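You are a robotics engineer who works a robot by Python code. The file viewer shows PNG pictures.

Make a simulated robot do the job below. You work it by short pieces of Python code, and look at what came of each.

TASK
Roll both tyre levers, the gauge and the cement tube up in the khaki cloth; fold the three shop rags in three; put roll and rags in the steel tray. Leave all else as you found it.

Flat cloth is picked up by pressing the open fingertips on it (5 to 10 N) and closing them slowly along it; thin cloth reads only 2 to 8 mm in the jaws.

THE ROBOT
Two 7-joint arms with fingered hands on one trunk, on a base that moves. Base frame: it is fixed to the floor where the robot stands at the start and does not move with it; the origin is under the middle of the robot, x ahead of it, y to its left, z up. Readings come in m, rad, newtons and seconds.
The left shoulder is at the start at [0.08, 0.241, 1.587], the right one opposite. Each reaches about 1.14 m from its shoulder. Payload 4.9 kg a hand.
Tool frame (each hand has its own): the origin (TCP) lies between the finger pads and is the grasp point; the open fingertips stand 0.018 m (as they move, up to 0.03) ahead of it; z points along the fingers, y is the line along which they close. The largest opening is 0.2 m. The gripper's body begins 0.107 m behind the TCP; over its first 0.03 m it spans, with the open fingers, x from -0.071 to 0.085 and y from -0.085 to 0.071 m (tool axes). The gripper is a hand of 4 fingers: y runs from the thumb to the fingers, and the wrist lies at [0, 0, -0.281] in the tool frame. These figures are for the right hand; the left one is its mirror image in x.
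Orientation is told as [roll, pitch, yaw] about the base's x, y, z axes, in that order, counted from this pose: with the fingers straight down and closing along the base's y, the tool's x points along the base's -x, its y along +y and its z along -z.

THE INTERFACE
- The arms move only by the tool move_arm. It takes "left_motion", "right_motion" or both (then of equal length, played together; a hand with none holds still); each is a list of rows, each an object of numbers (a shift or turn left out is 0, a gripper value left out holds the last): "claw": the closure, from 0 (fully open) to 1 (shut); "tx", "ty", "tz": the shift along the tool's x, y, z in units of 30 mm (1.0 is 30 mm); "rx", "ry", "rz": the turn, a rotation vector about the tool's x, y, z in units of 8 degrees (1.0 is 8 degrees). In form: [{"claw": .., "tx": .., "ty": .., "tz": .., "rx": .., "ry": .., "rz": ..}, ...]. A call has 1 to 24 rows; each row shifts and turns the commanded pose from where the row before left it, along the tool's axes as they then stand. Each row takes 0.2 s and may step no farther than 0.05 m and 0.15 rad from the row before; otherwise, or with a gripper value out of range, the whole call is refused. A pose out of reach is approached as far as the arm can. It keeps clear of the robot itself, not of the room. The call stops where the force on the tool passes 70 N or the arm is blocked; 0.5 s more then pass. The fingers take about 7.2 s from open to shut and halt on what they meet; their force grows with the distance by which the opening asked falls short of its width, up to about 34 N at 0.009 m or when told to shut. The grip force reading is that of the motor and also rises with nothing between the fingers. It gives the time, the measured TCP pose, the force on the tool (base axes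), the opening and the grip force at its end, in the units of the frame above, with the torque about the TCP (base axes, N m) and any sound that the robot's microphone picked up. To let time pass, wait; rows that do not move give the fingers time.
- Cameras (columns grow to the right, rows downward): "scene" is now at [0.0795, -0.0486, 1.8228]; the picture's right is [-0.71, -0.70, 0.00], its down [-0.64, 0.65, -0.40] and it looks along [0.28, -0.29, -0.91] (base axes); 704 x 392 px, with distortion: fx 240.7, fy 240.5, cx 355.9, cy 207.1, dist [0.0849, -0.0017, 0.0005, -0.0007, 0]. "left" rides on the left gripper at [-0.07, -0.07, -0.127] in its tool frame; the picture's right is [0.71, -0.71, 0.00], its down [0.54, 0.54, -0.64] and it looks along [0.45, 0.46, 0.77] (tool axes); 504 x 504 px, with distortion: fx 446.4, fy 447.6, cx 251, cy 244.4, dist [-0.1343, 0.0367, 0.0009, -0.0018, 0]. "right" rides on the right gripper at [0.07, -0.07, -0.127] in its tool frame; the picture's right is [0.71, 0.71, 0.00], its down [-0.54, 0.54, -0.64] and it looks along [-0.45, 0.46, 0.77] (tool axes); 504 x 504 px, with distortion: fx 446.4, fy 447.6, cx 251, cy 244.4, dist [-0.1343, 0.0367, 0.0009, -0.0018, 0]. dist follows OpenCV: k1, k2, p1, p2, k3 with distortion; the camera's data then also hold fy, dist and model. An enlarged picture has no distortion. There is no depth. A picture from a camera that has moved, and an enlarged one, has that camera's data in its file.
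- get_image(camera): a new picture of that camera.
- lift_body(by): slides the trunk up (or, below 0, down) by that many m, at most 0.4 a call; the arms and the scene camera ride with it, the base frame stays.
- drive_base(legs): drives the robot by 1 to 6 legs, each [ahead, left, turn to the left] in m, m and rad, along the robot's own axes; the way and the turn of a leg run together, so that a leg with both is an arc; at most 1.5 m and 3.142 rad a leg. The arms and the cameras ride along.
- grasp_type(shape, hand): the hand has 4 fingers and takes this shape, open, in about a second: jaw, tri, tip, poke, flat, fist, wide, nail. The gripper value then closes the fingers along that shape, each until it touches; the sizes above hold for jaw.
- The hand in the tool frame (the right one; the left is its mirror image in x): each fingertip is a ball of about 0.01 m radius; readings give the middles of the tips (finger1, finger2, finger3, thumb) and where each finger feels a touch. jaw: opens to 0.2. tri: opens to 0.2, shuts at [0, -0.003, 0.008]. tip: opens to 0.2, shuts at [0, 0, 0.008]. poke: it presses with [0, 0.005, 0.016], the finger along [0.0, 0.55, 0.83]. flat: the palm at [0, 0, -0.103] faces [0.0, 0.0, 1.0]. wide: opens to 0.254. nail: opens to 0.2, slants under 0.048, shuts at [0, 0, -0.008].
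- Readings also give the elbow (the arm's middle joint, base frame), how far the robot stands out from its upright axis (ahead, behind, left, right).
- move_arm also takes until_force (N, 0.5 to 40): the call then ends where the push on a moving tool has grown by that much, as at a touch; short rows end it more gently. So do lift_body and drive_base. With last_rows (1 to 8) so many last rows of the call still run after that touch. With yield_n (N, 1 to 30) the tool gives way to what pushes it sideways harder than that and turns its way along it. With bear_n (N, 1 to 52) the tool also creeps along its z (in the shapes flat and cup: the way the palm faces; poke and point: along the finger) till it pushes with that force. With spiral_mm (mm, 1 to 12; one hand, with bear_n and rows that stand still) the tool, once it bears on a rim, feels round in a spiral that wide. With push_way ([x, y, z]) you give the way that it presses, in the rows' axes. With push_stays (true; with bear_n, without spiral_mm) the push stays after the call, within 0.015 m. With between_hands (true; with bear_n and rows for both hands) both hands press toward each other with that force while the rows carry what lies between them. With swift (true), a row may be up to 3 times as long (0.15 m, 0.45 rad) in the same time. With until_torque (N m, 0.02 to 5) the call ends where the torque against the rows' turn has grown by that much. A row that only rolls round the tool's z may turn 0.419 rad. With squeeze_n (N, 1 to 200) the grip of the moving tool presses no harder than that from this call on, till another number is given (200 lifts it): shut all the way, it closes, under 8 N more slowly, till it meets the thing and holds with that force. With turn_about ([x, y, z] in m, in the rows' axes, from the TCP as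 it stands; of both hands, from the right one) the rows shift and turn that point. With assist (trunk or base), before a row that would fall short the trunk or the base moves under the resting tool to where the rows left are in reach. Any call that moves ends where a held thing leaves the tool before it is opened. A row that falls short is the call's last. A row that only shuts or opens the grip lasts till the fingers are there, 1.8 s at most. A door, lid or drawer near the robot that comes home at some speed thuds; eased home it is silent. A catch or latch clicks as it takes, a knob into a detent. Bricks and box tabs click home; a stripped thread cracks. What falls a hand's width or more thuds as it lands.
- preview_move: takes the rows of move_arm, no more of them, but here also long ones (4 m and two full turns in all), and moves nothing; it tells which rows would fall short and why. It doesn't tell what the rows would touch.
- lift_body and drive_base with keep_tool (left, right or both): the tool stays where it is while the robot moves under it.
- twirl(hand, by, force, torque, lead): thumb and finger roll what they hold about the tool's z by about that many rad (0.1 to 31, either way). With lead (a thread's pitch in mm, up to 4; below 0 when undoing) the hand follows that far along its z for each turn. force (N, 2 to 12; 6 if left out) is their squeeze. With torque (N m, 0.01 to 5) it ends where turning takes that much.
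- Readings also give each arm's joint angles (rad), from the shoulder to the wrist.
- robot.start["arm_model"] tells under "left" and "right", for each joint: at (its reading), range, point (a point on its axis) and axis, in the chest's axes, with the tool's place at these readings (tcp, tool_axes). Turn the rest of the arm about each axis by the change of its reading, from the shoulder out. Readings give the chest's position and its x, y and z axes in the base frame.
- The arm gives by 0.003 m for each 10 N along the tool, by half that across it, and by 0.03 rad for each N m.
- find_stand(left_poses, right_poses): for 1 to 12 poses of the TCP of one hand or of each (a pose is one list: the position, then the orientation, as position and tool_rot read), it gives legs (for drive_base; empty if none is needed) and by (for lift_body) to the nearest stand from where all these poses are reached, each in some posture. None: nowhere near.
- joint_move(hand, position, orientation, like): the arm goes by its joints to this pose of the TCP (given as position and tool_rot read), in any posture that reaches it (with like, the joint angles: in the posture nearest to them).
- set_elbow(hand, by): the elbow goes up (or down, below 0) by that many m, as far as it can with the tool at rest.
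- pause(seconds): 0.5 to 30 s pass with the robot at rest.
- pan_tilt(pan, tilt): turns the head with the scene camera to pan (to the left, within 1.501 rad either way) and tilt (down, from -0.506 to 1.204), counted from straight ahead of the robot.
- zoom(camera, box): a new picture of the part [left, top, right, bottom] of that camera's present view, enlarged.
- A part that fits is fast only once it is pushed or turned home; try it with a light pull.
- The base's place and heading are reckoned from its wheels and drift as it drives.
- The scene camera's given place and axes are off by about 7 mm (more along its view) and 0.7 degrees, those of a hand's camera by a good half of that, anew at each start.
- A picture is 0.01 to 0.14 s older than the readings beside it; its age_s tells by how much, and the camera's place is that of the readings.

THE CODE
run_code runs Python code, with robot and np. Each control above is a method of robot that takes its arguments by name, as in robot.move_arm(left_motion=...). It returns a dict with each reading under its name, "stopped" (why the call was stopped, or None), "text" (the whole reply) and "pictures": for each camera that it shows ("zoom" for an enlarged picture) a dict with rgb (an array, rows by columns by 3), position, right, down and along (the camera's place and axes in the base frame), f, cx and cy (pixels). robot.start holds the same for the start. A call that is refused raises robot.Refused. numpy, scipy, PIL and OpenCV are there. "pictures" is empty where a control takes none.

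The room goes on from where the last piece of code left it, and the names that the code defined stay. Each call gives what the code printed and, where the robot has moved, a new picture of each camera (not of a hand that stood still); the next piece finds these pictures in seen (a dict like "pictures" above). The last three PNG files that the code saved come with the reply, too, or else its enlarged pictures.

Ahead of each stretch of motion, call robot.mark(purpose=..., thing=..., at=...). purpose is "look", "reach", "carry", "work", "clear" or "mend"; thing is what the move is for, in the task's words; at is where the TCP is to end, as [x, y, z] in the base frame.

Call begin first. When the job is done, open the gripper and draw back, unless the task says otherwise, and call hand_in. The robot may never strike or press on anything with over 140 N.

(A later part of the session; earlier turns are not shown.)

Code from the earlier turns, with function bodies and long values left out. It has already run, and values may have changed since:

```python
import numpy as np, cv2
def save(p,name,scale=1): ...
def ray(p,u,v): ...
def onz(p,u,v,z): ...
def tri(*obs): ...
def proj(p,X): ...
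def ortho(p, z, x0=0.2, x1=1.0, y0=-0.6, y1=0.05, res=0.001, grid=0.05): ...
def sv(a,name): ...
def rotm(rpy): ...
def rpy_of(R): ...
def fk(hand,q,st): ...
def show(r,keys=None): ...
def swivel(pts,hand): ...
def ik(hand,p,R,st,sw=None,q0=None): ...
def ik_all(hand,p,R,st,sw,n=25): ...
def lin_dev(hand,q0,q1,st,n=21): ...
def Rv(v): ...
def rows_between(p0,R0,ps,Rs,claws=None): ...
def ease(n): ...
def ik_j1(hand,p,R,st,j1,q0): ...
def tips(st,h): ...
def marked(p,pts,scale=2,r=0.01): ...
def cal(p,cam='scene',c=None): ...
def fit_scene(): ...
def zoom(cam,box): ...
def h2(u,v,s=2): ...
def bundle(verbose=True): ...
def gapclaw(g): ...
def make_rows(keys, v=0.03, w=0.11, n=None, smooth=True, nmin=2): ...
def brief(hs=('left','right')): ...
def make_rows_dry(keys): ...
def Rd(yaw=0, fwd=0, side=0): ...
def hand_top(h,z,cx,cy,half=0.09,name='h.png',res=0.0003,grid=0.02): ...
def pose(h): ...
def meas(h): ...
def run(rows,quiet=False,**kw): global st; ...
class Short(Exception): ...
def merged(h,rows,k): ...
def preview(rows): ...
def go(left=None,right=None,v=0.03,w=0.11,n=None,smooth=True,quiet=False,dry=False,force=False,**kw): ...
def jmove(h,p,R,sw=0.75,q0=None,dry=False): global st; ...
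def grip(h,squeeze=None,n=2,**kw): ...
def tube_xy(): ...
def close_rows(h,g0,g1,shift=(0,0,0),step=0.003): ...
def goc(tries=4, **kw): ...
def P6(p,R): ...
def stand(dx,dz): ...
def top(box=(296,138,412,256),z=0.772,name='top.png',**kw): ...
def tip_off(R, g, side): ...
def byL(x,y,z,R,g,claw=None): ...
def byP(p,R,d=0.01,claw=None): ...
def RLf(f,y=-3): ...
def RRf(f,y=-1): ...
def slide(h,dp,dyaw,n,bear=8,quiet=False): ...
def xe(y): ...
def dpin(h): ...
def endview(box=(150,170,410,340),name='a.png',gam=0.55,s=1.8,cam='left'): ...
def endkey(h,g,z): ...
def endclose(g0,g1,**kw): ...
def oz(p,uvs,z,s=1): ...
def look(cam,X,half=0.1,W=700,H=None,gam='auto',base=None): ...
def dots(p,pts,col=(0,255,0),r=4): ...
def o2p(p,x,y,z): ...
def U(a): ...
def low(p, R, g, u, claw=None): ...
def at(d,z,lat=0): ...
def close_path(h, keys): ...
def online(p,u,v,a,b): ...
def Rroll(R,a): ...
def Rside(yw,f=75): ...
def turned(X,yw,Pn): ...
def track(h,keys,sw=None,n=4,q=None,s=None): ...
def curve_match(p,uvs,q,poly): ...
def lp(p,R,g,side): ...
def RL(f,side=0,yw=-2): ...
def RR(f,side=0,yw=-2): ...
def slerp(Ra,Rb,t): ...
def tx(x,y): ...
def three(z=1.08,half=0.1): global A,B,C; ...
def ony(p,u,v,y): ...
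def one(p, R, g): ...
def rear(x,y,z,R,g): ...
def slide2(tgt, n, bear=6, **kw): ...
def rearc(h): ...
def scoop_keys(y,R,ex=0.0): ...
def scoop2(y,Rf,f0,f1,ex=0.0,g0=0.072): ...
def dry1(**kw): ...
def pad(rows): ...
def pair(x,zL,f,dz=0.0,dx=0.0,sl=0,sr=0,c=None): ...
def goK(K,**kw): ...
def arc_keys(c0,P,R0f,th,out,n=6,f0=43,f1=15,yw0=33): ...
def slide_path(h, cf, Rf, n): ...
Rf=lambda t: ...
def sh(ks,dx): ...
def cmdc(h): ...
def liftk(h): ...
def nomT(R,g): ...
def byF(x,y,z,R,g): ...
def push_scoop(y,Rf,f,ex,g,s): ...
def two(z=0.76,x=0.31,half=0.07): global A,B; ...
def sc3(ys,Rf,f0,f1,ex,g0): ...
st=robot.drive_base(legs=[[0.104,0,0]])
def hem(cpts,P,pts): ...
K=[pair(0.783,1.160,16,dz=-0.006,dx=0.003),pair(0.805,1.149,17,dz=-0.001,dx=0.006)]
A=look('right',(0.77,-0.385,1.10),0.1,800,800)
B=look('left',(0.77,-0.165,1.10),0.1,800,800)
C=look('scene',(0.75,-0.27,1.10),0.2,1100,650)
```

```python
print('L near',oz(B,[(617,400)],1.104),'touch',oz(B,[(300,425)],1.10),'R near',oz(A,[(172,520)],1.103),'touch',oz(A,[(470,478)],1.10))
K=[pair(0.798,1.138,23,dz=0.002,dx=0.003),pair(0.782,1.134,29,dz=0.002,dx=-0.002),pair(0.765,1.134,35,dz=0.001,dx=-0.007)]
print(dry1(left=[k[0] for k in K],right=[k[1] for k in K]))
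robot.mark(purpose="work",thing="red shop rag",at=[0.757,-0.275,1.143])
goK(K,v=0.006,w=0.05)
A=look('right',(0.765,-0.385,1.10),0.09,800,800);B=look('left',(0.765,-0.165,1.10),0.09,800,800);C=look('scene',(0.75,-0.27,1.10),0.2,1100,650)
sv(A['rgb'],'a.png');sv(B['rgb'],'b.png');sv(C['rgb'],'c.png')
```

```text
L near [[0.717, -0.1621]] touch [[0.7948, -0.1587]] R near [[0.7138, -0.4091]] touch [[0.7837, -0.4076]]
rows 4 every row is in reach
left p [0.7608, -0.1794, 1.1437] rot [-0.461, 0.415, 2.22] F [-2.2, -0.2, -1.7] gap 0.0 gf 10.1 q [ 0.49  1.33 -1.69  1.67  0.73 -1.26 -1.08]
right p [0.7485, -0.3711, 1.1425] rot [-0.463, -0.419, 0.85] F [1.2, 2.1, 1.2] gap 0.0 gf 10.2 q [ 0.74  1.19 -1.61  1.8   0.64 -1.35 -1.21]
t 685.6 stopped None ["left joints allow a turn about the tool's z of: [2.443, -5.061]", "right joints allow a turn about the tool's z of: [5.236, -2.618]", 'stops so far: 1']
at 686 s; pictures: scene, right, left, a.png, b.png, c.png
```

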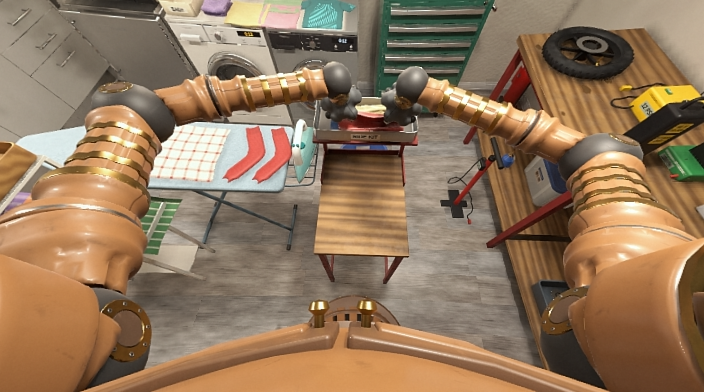

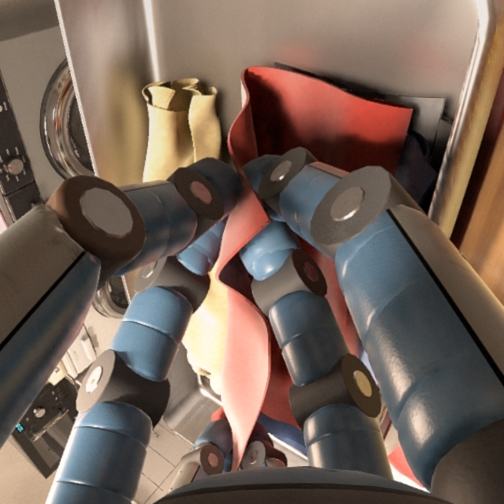

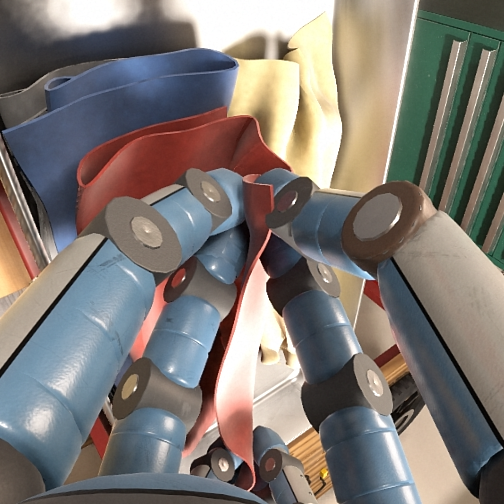

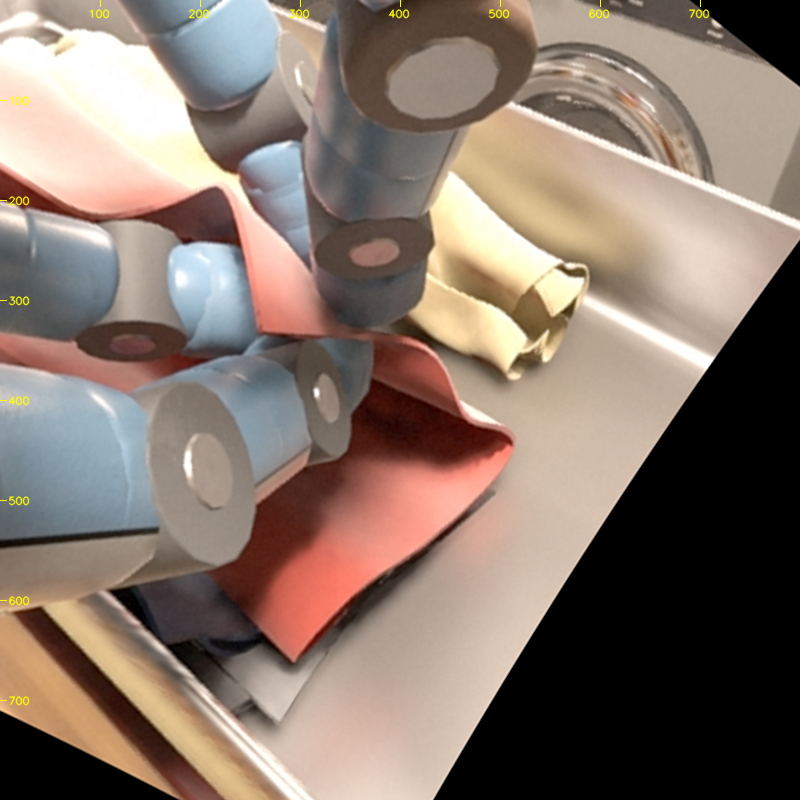

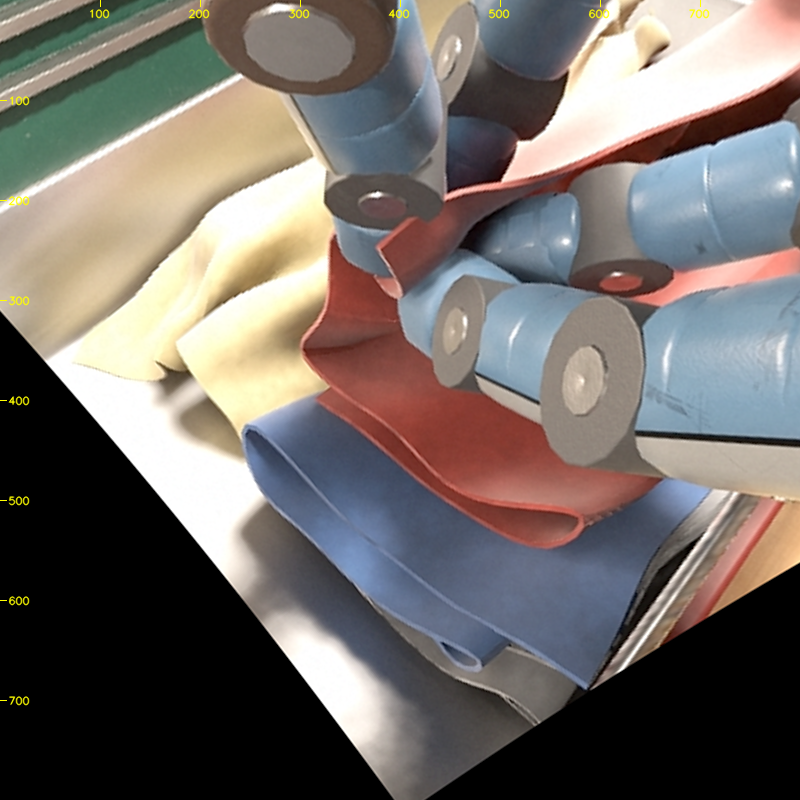

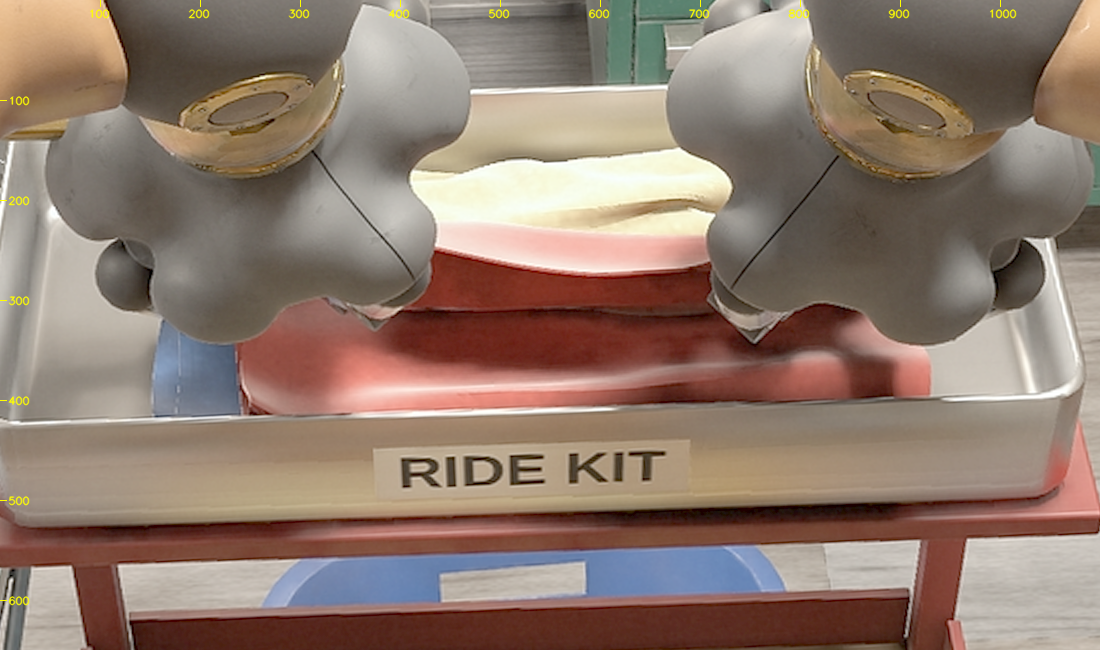

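```python
print('L near',oz(B,[(582,523)],1.104),'far',oz(B,[(303,347)],1.108),'R near',oz(A,[(298,658)],1.103),'far',oz(A,[(514,440)],1.105))
robot.mark(purpose="clear",thing="red shop rag",at=[0.742,-0.275,1.15])
c=gapclaw(0.026)
k0=pair(0.756,1.135,35,dz=0.001,dx=-0.007,c=1.0);k=pair(0.752,1.141,33,dz=0.001,dx=-0.005,c=c)
run(pad({'left':close_path('left',[k0[0],k[0]]),'right':close_path('right',[k0[1],k[1]])}))
A=look('right',(0.755,-0.385,1.10),0.09,800,800);B=look('left',(0.755,-0.165,1.10),0.09,800,800);C=look('scene',(0.75,-0.27,1.10),0.2,1100,650)
sv(A['rgb'],'a.png');sv(B['rgb'],'b.png');sv(C['rgb'],'c.png');print(tips(st,'left').round(4),tips(st,'right').round(4))
```

```text
L near [[0.7161, -0.1623]] far [[0.7873, -0.1578]] R near [[0.7059, -0.4113]] far [[0.7681, -0.4132]]
left p [0.7486, -0.1792, 1.1508] rot [-0.438, 0.4, 2.229] F [-2.3, 0.2, -3.3] gap 0.0274 gf 0.1 q [ 0.5   1.34 -1.68  1.7   0.76 -1.3  -1.08]
right p [0.7379, -0.3706, 1.1495] rot [-0.436, -0.4, 0.84] F [-0.4, 2.5, -0.4] gap 0.0266 gf 0.0 q [ 0.75  1.2  -1.59  1.82  0.68 -1.38 -1.21]
t 687.3 stopped None ["left joints allow a turn about the tool's z of: [2.443, -5.061]", "right joints allow a turn about the tool's z of: [5.236, -2.618]", 'stops so far: 1']
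[[ 0.7399 -0.1629  1.1347]
 [ 0.7389 -0.1953  1.1352]
 [ 0.766  -0.1971  1.1528]
 [ 0.7673 -0.1638  1.1532]] [[ 0.7288 -0.3874  1.1334]
 [ 0.7283 -0.354   1.1333]
 [ 0.7567 -0.3546  1.1521]
 [ 0.7552 -0.388   1.1515]]
at 688 s; pictures: scene, right, left, a.png, b.png, c.png
```

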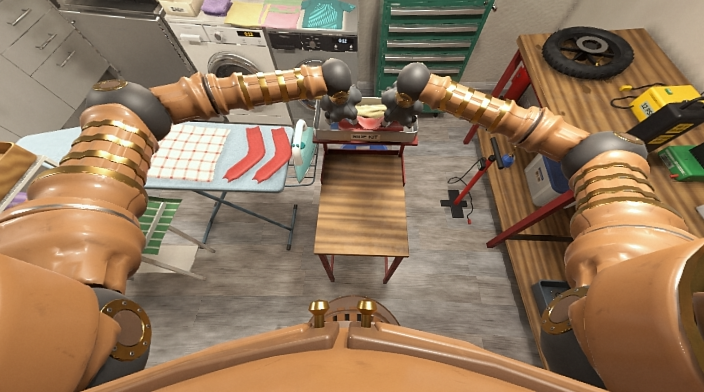

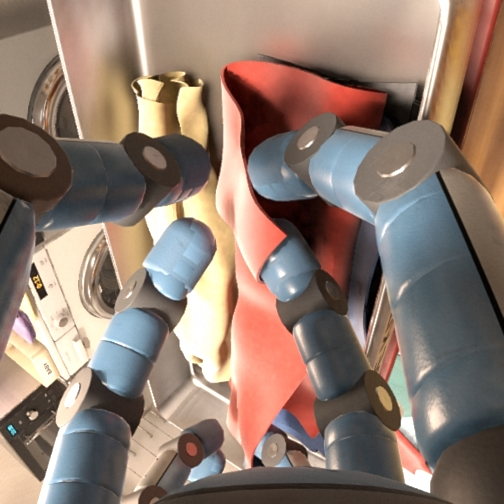

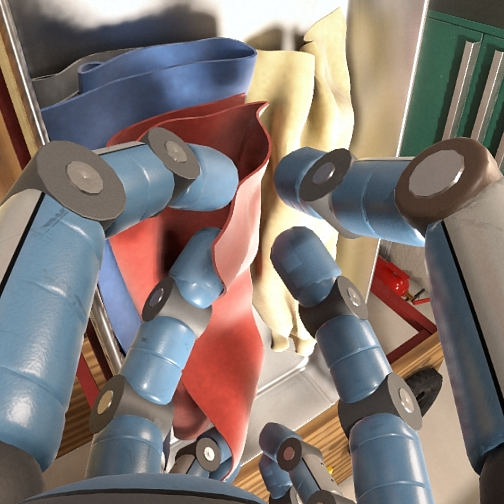

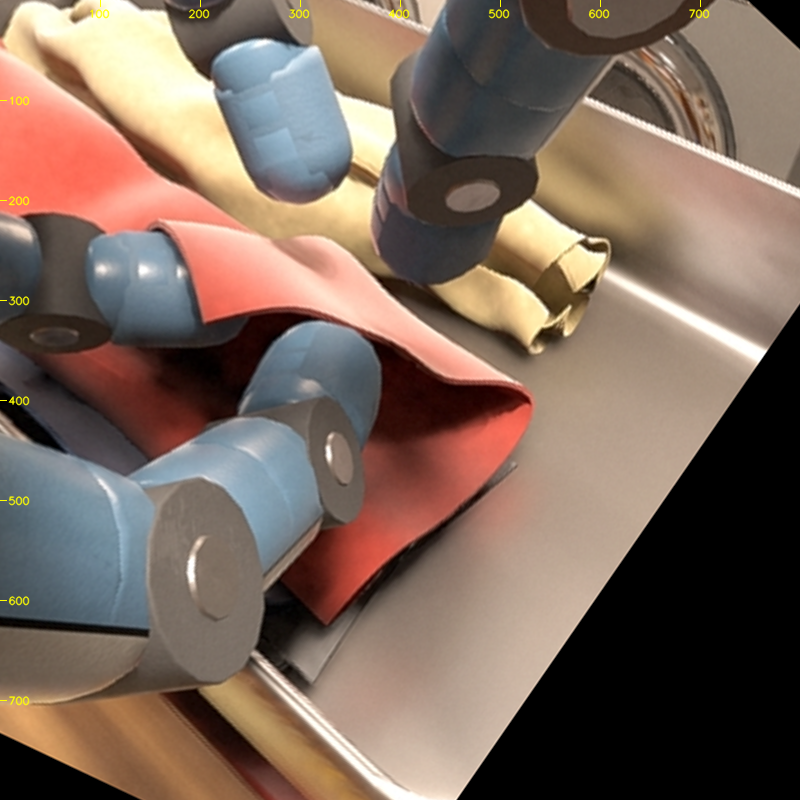

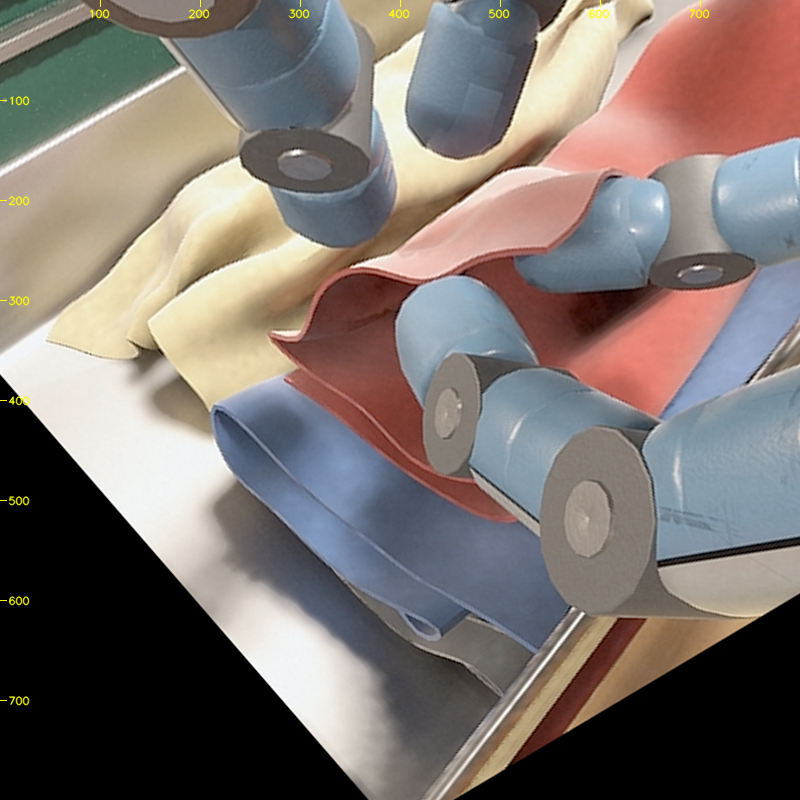

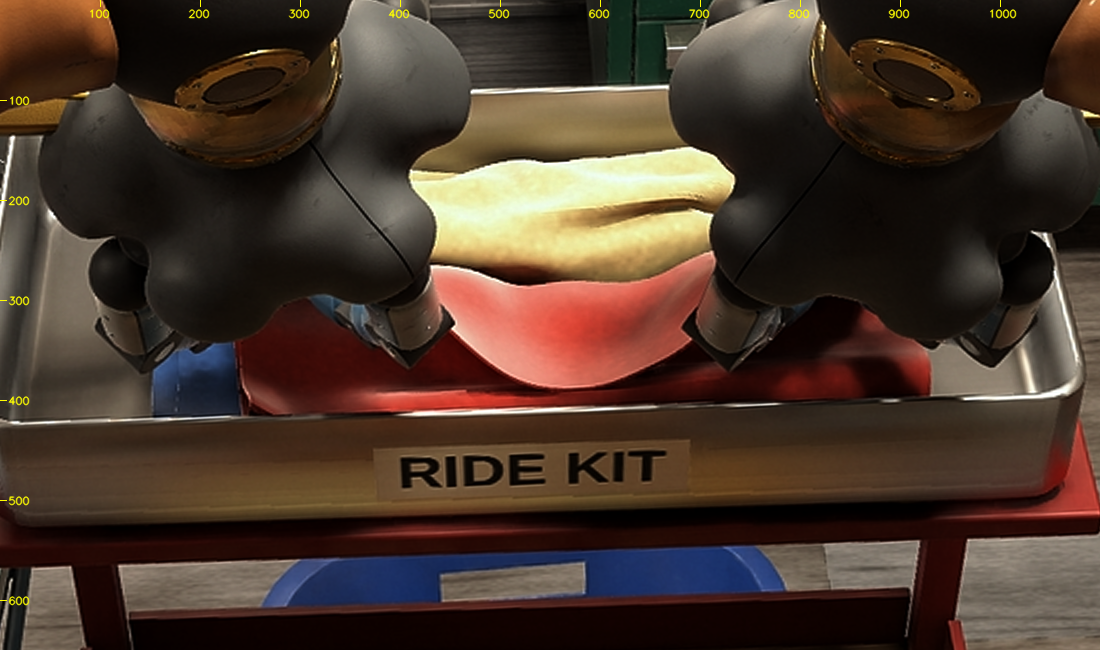

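```python
def pr2(x,z,f,o,c): 
    a,b=pair(x,z,f,dx=-0.003,c=c);return (a[0]+[0,o,0],a[1],a[2]),(b[0]+[0,-o,0],b[1],b[2])
K=[pr2(0.727,1.142,32,0.006,c),pr2(0.695,1.146,29,0.012,c),pr2(0.665,1.165,25,0.016,c)]
robot.mark(purpose="clear",thing="red shop rag",at=[0.66,-0.275,1.175])
goK(K,v=0.008,w=0.05)
A=look('right',(0.745,-0.37,1.10),0.1,800,800);B=look('left',(0.745,-0.18,1.10),0.1,800,800);C=look('scene',(0.75,-0.27,1.10),0.2,1100,650)
sv(A['rgb'],'a.png');sv(B['rgb'],'b.png');sv(C['rgb'],'c.png')
```

```text
left p [0.6623, -0.163, 1.1748] rot [-0.318, 0.305, 2.269] F [-2.3, -0.9, -1.3] gap 0.0266 gf 0.1 q [ 0.58  1.37 -1.64  1.89  0.93 -1.44 -1.05]
right p [0.6542, -0.3873, 1.1753] rot [-0.319, -0.312, 0.801] F [1.0, 2.0, 0.1] gap 0.0264 gf 0.0 q [ 0.84  1.23 -1.57  2.01  0.85 -1.54 -1.19]
t 690.6 stopped None ["left joints allow a turn about the tool's z of: [2.443, -5.061]", "right joints allow a turn about the tool's z of: [5.061, -2.443]", 'stops so far: 1']
at 691 s; pictures: scene, right, left, a.png, b.png, c.png
```

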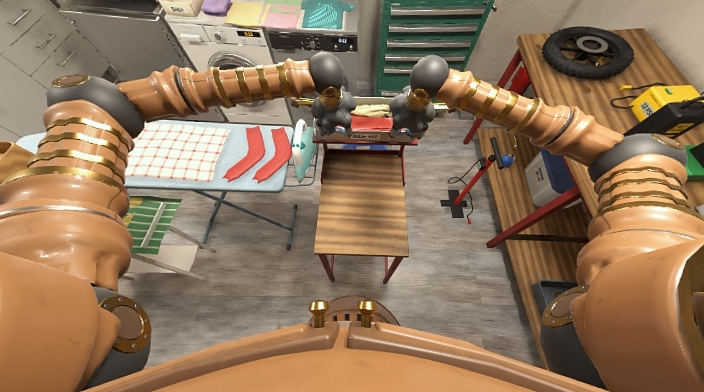

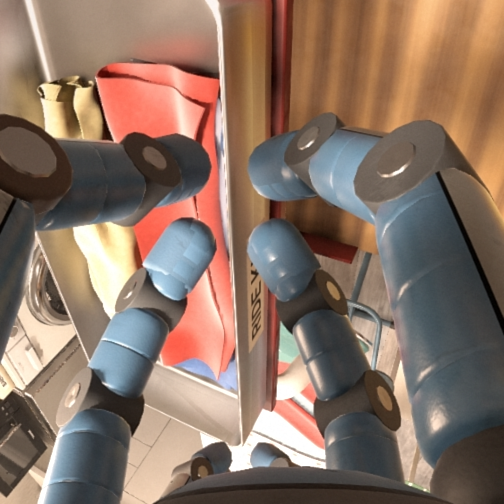

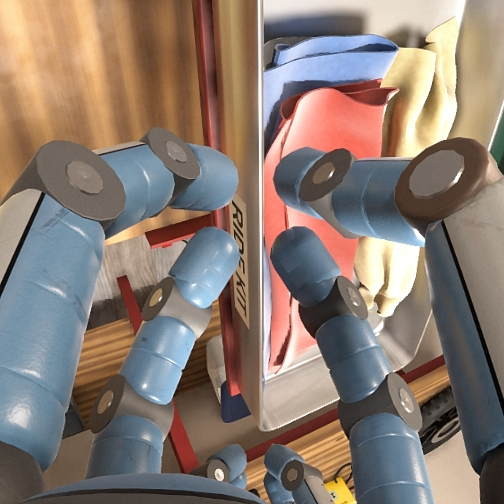

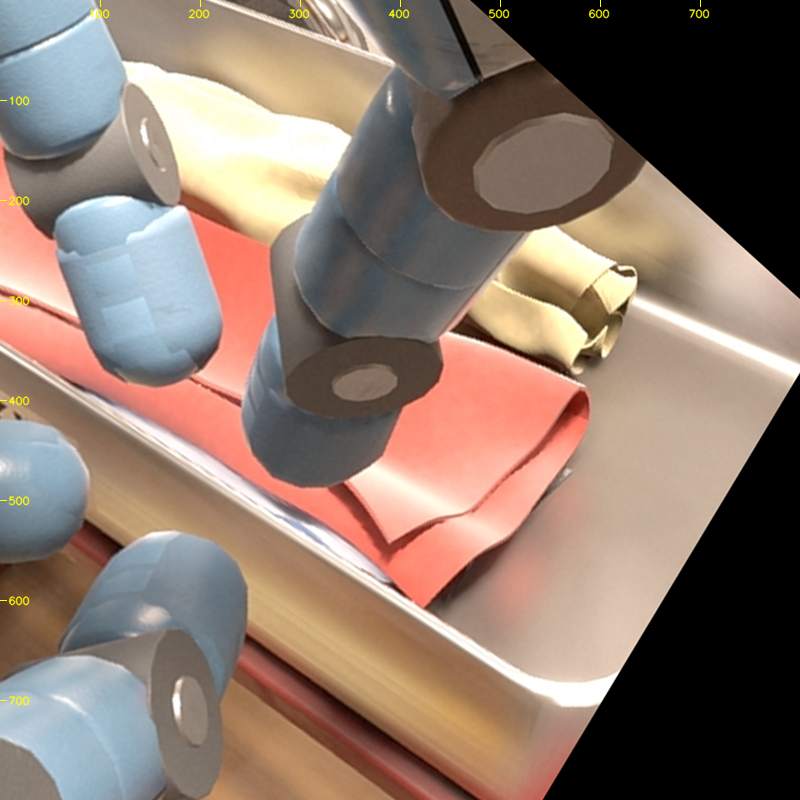

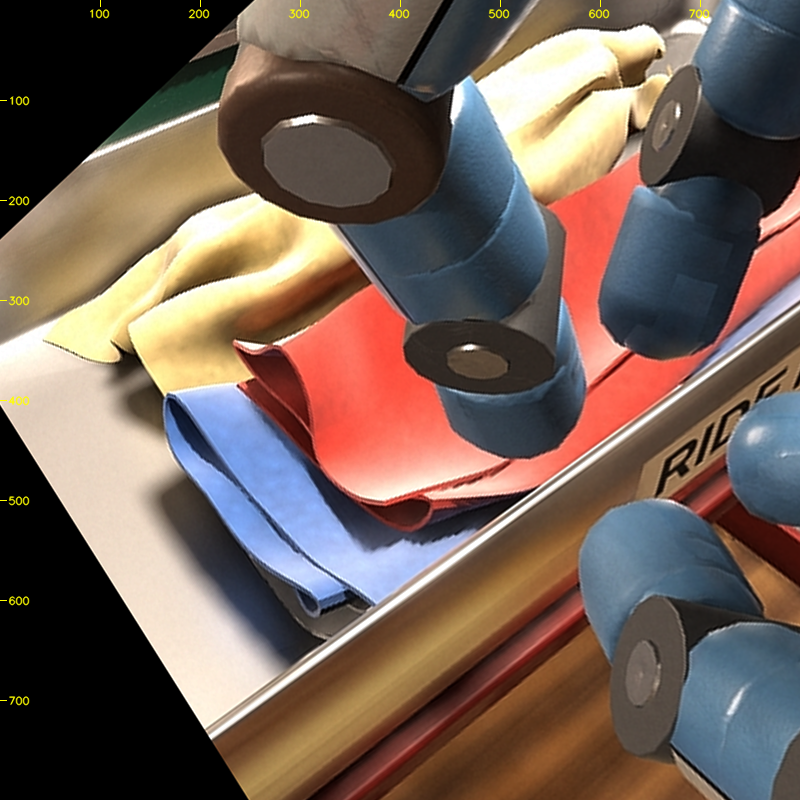

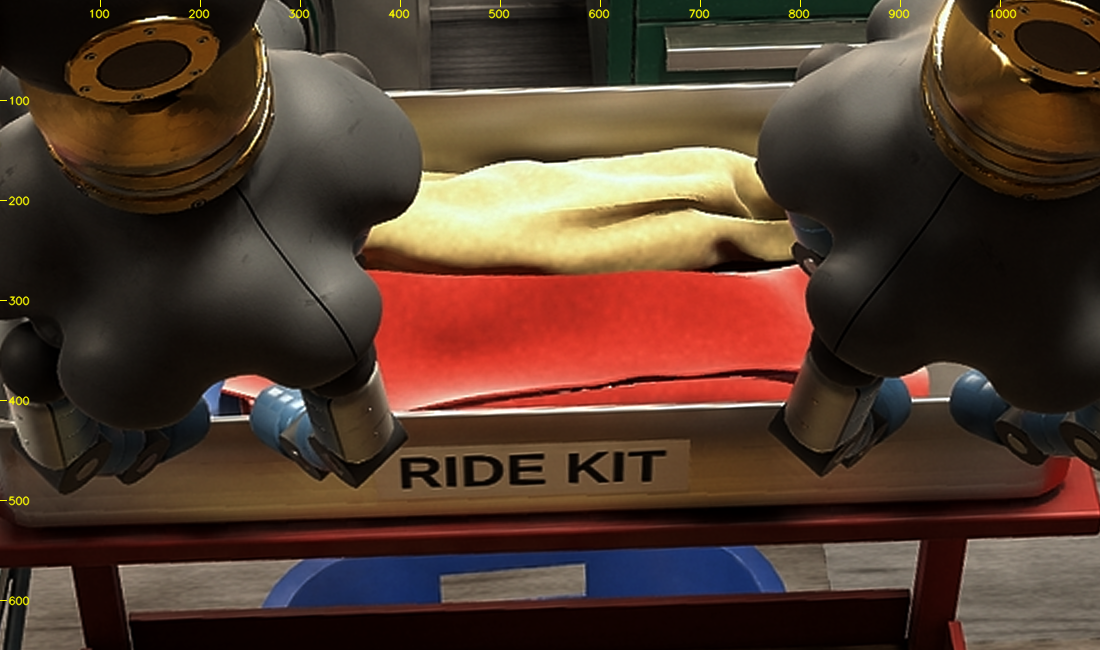

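```python
KL=[((0.62,-0.135,1.21),RL(24),0.65),((0.53,-0.06,1.27),RL(24),0.0)]
KR=[((0.615,-0.41,1.21),RR(24),0.65),((0.525,-0.48,1.27),RR(24),0.0)]
print(dry1(left=KL,right=KR))
robot.mark(purpose="clear",thing="red shop rag",at=[0.53,-0.27,1.27])
go(left=KL,right=KR,v=0.02)
C=look('scene',(0.77,-0.27,1.09),0.21,1300,750);A=look('right',(0.77,-0.29,1.09),0.19,1100,800);B=look('left',(0.77,-0.25,1.09),0.19,1100,800)
sv(A['rgb'],'a.png');sv(B['rgb'],'b.png');sv(C['rgb'],'c.png')
```

```text
rows 24 every row is in reach
left p [0.5298, -0.0593, 1.2691] rot [-0.307, 0.297, 2.272] F [-2.0, 0.3, -2.3] gap 0.1769 gf 0.0 q [ 0.9   1.47 -1.54  2.34  1.1  -1.58 -0.99]
right p [0.5243, -0.4796, 1.2691] rot [-0.312, -0.293, 0.798] F [1.4, 2.2, 0.3] gap 0.1781 gf 0.0 q [ 1.15  1.3  -1.46  2.39  1.05 -1.7  -1.18]
t 695.9 stopped None ["left joints allow a turn about the tool's z of: [2.269, -4.189]", "right joints allow a turn about the tool's z of: [4.363, -2.094]", 'stops so far: 1']
at 696 s; pictures: scene, right, left, a.png, b.png, c.png
```

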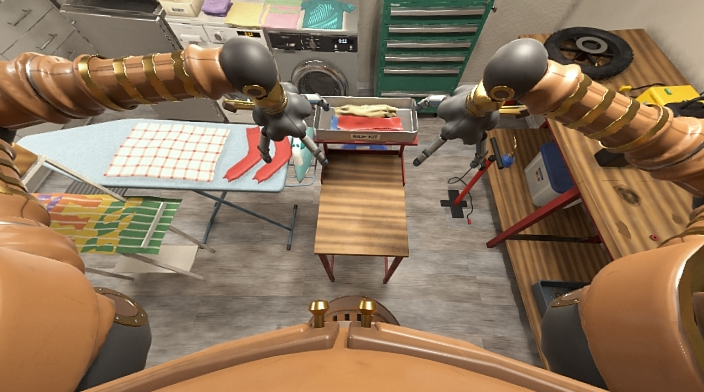

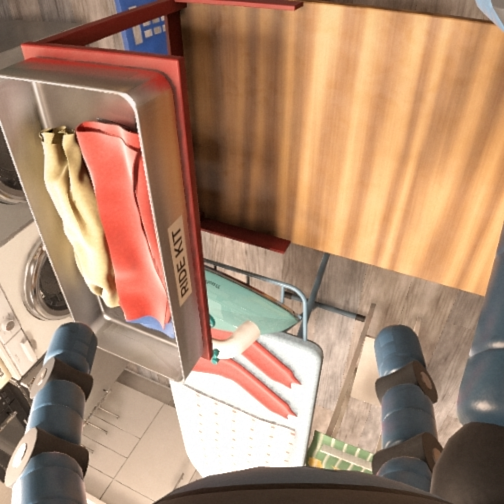

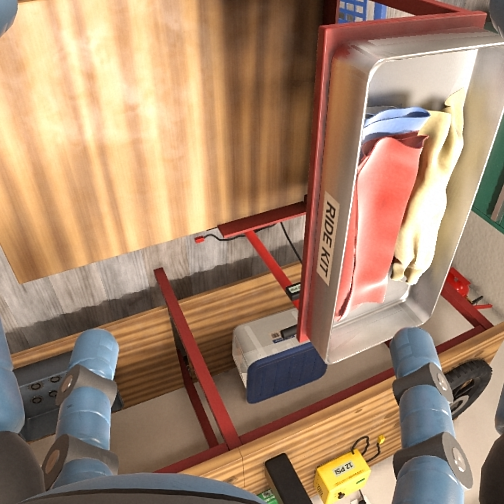

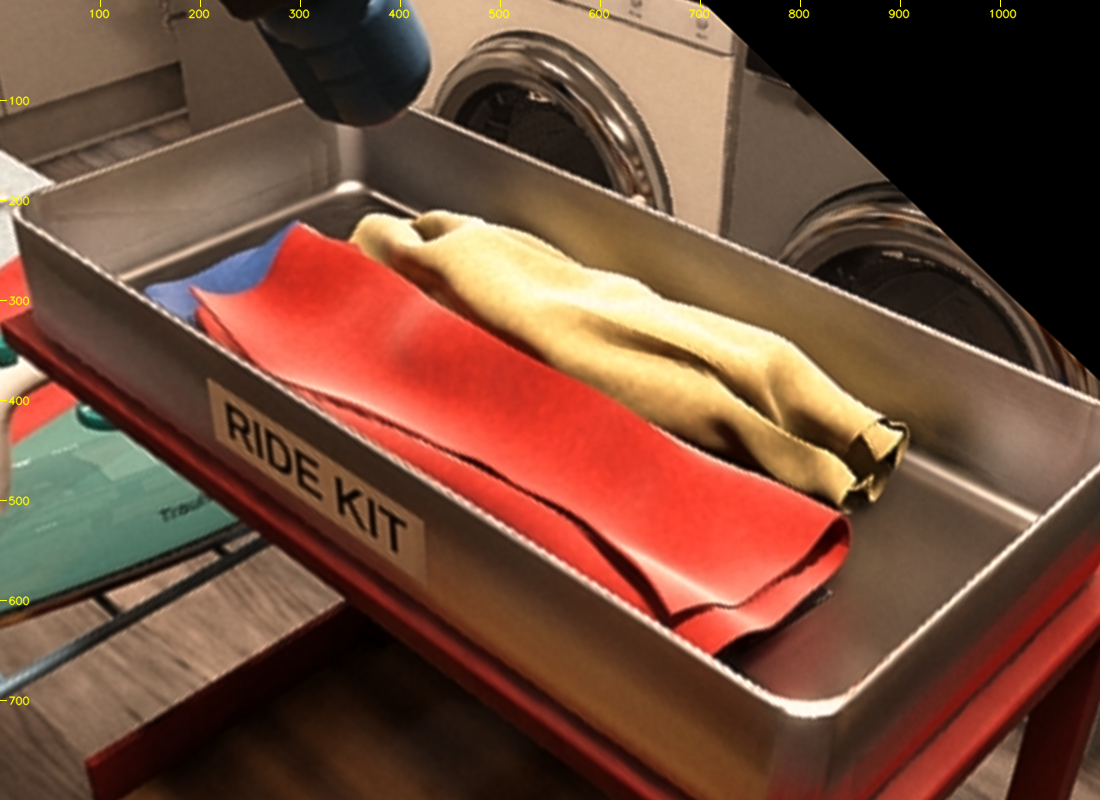

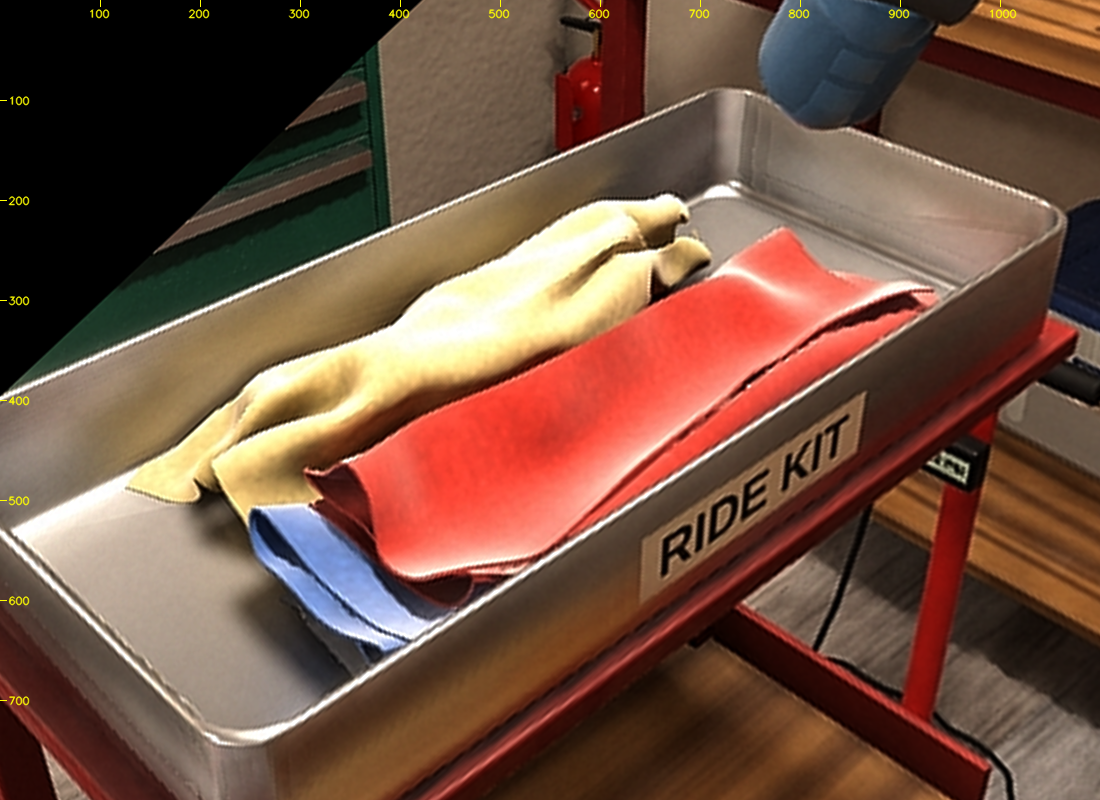

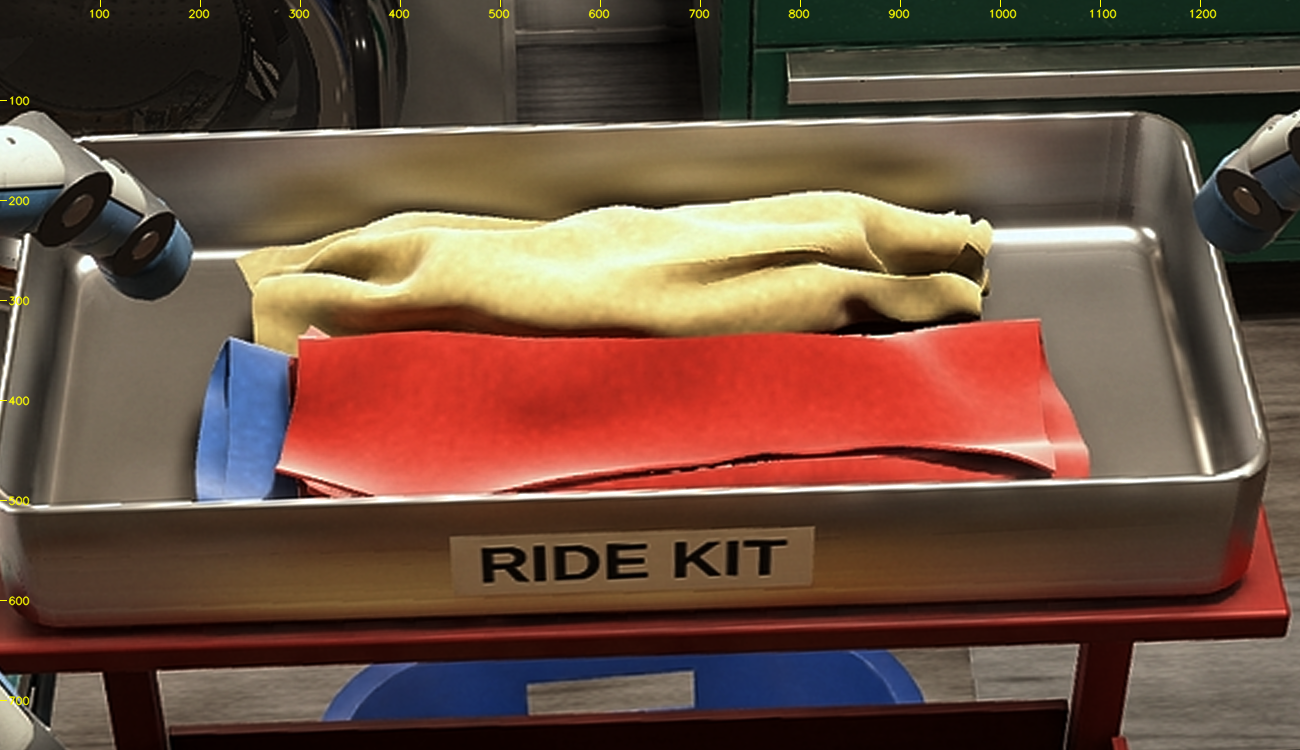

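```python
print('red top corners',tri((C,276,469),(A,191,287)),tri((C,1055,473),(B,934,290),(A,669,615)))
print('red far',tri((C,312,327),(B,304,469)),tri((C,1040,320),(A,843,514),(B,785,228)))
s0=robot.start['pictures']['scene'];s1=robot.get_image(camera='scene')['pictures']['scene']
im=np.vstack([cv2.resize(s0['rgb'],None,fx=1.6,fy=1.6,interpolation=cv2.INTER_CUBIC),cv2.resize(s1['rgb'],None,fx=1.6,fy=1.6,interpolation=cv2.INTER_CUBIC)]);sv(im,'a.png')
E=look('right',(0.82,-0.38,1.08),0.06,700,600);F_=look('left',(0.82,-0.16,1.08),0.07,700,600);sv(np.hstack([F_['rgb'],E['rgb']]),'b.png')
```

```text
red top corners (array([ 0.7219, -0.1518,  1.1013]), [0.0005, 0.0005]) (array([ 0.7085, -0.3923,  1.0983]), [0.001, 0.0007, 0.0013])
red far (array([ 0.7914, -0.1613,  1.0975]), [0.0, 0.0]) (array([ 0.7838, -0.3999,  1.0932]), [0.0014, 0.001, 0.0006])
at 696 s; pictures: a.png, b.png
```

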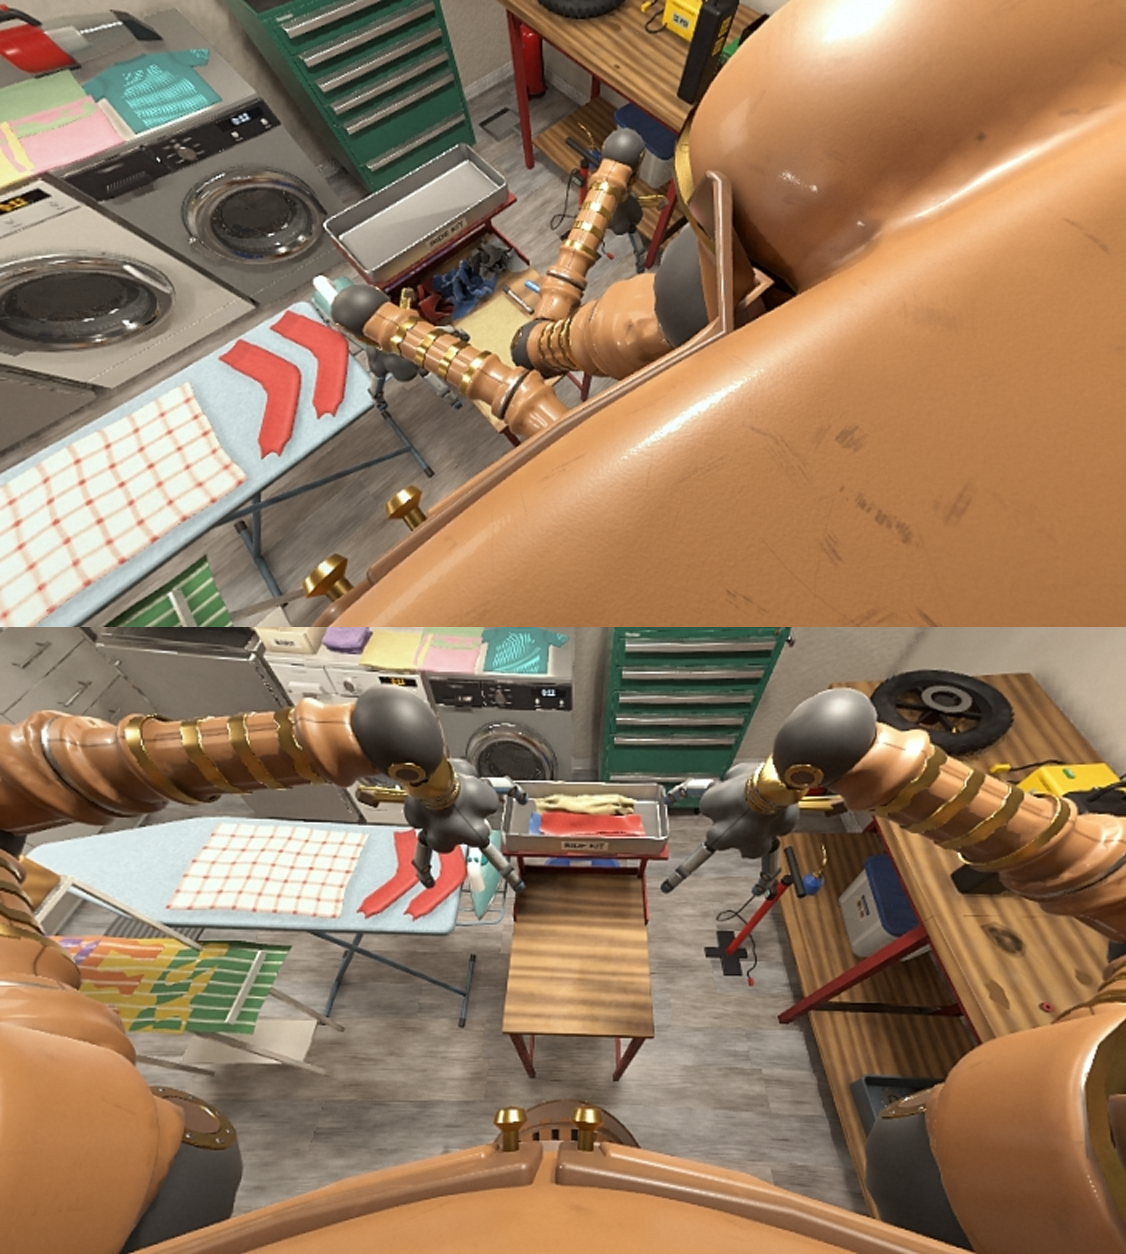

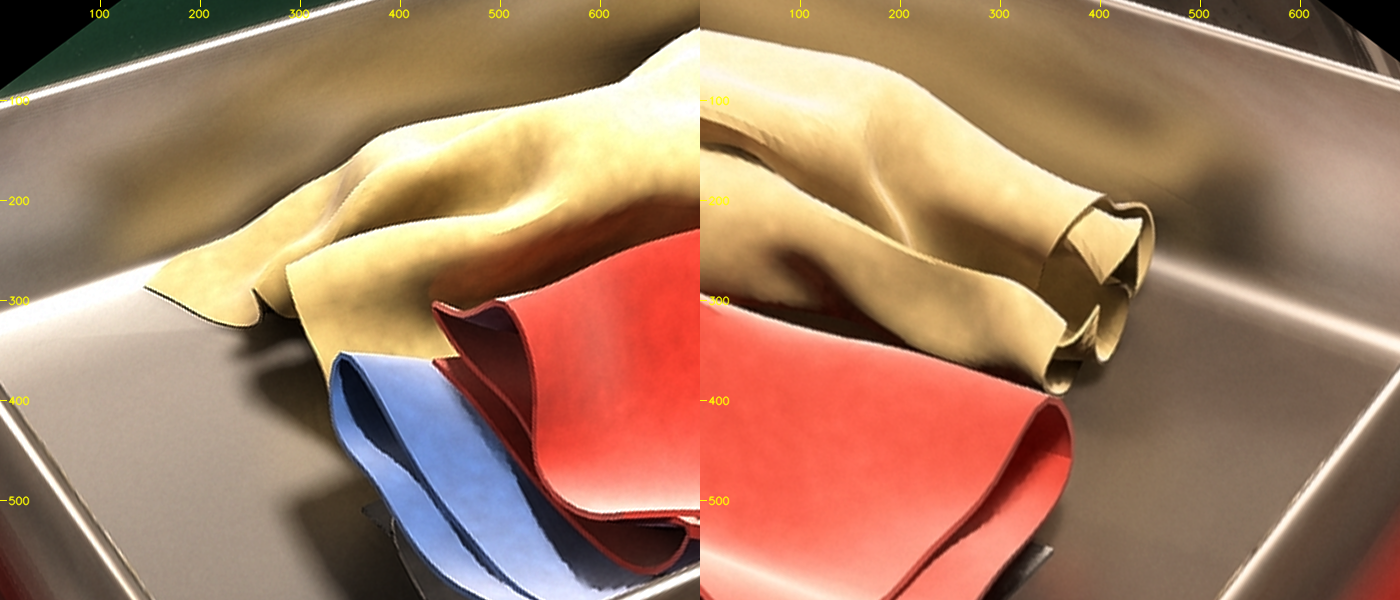

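Request:
hand_in()

```text
Handed in.
```

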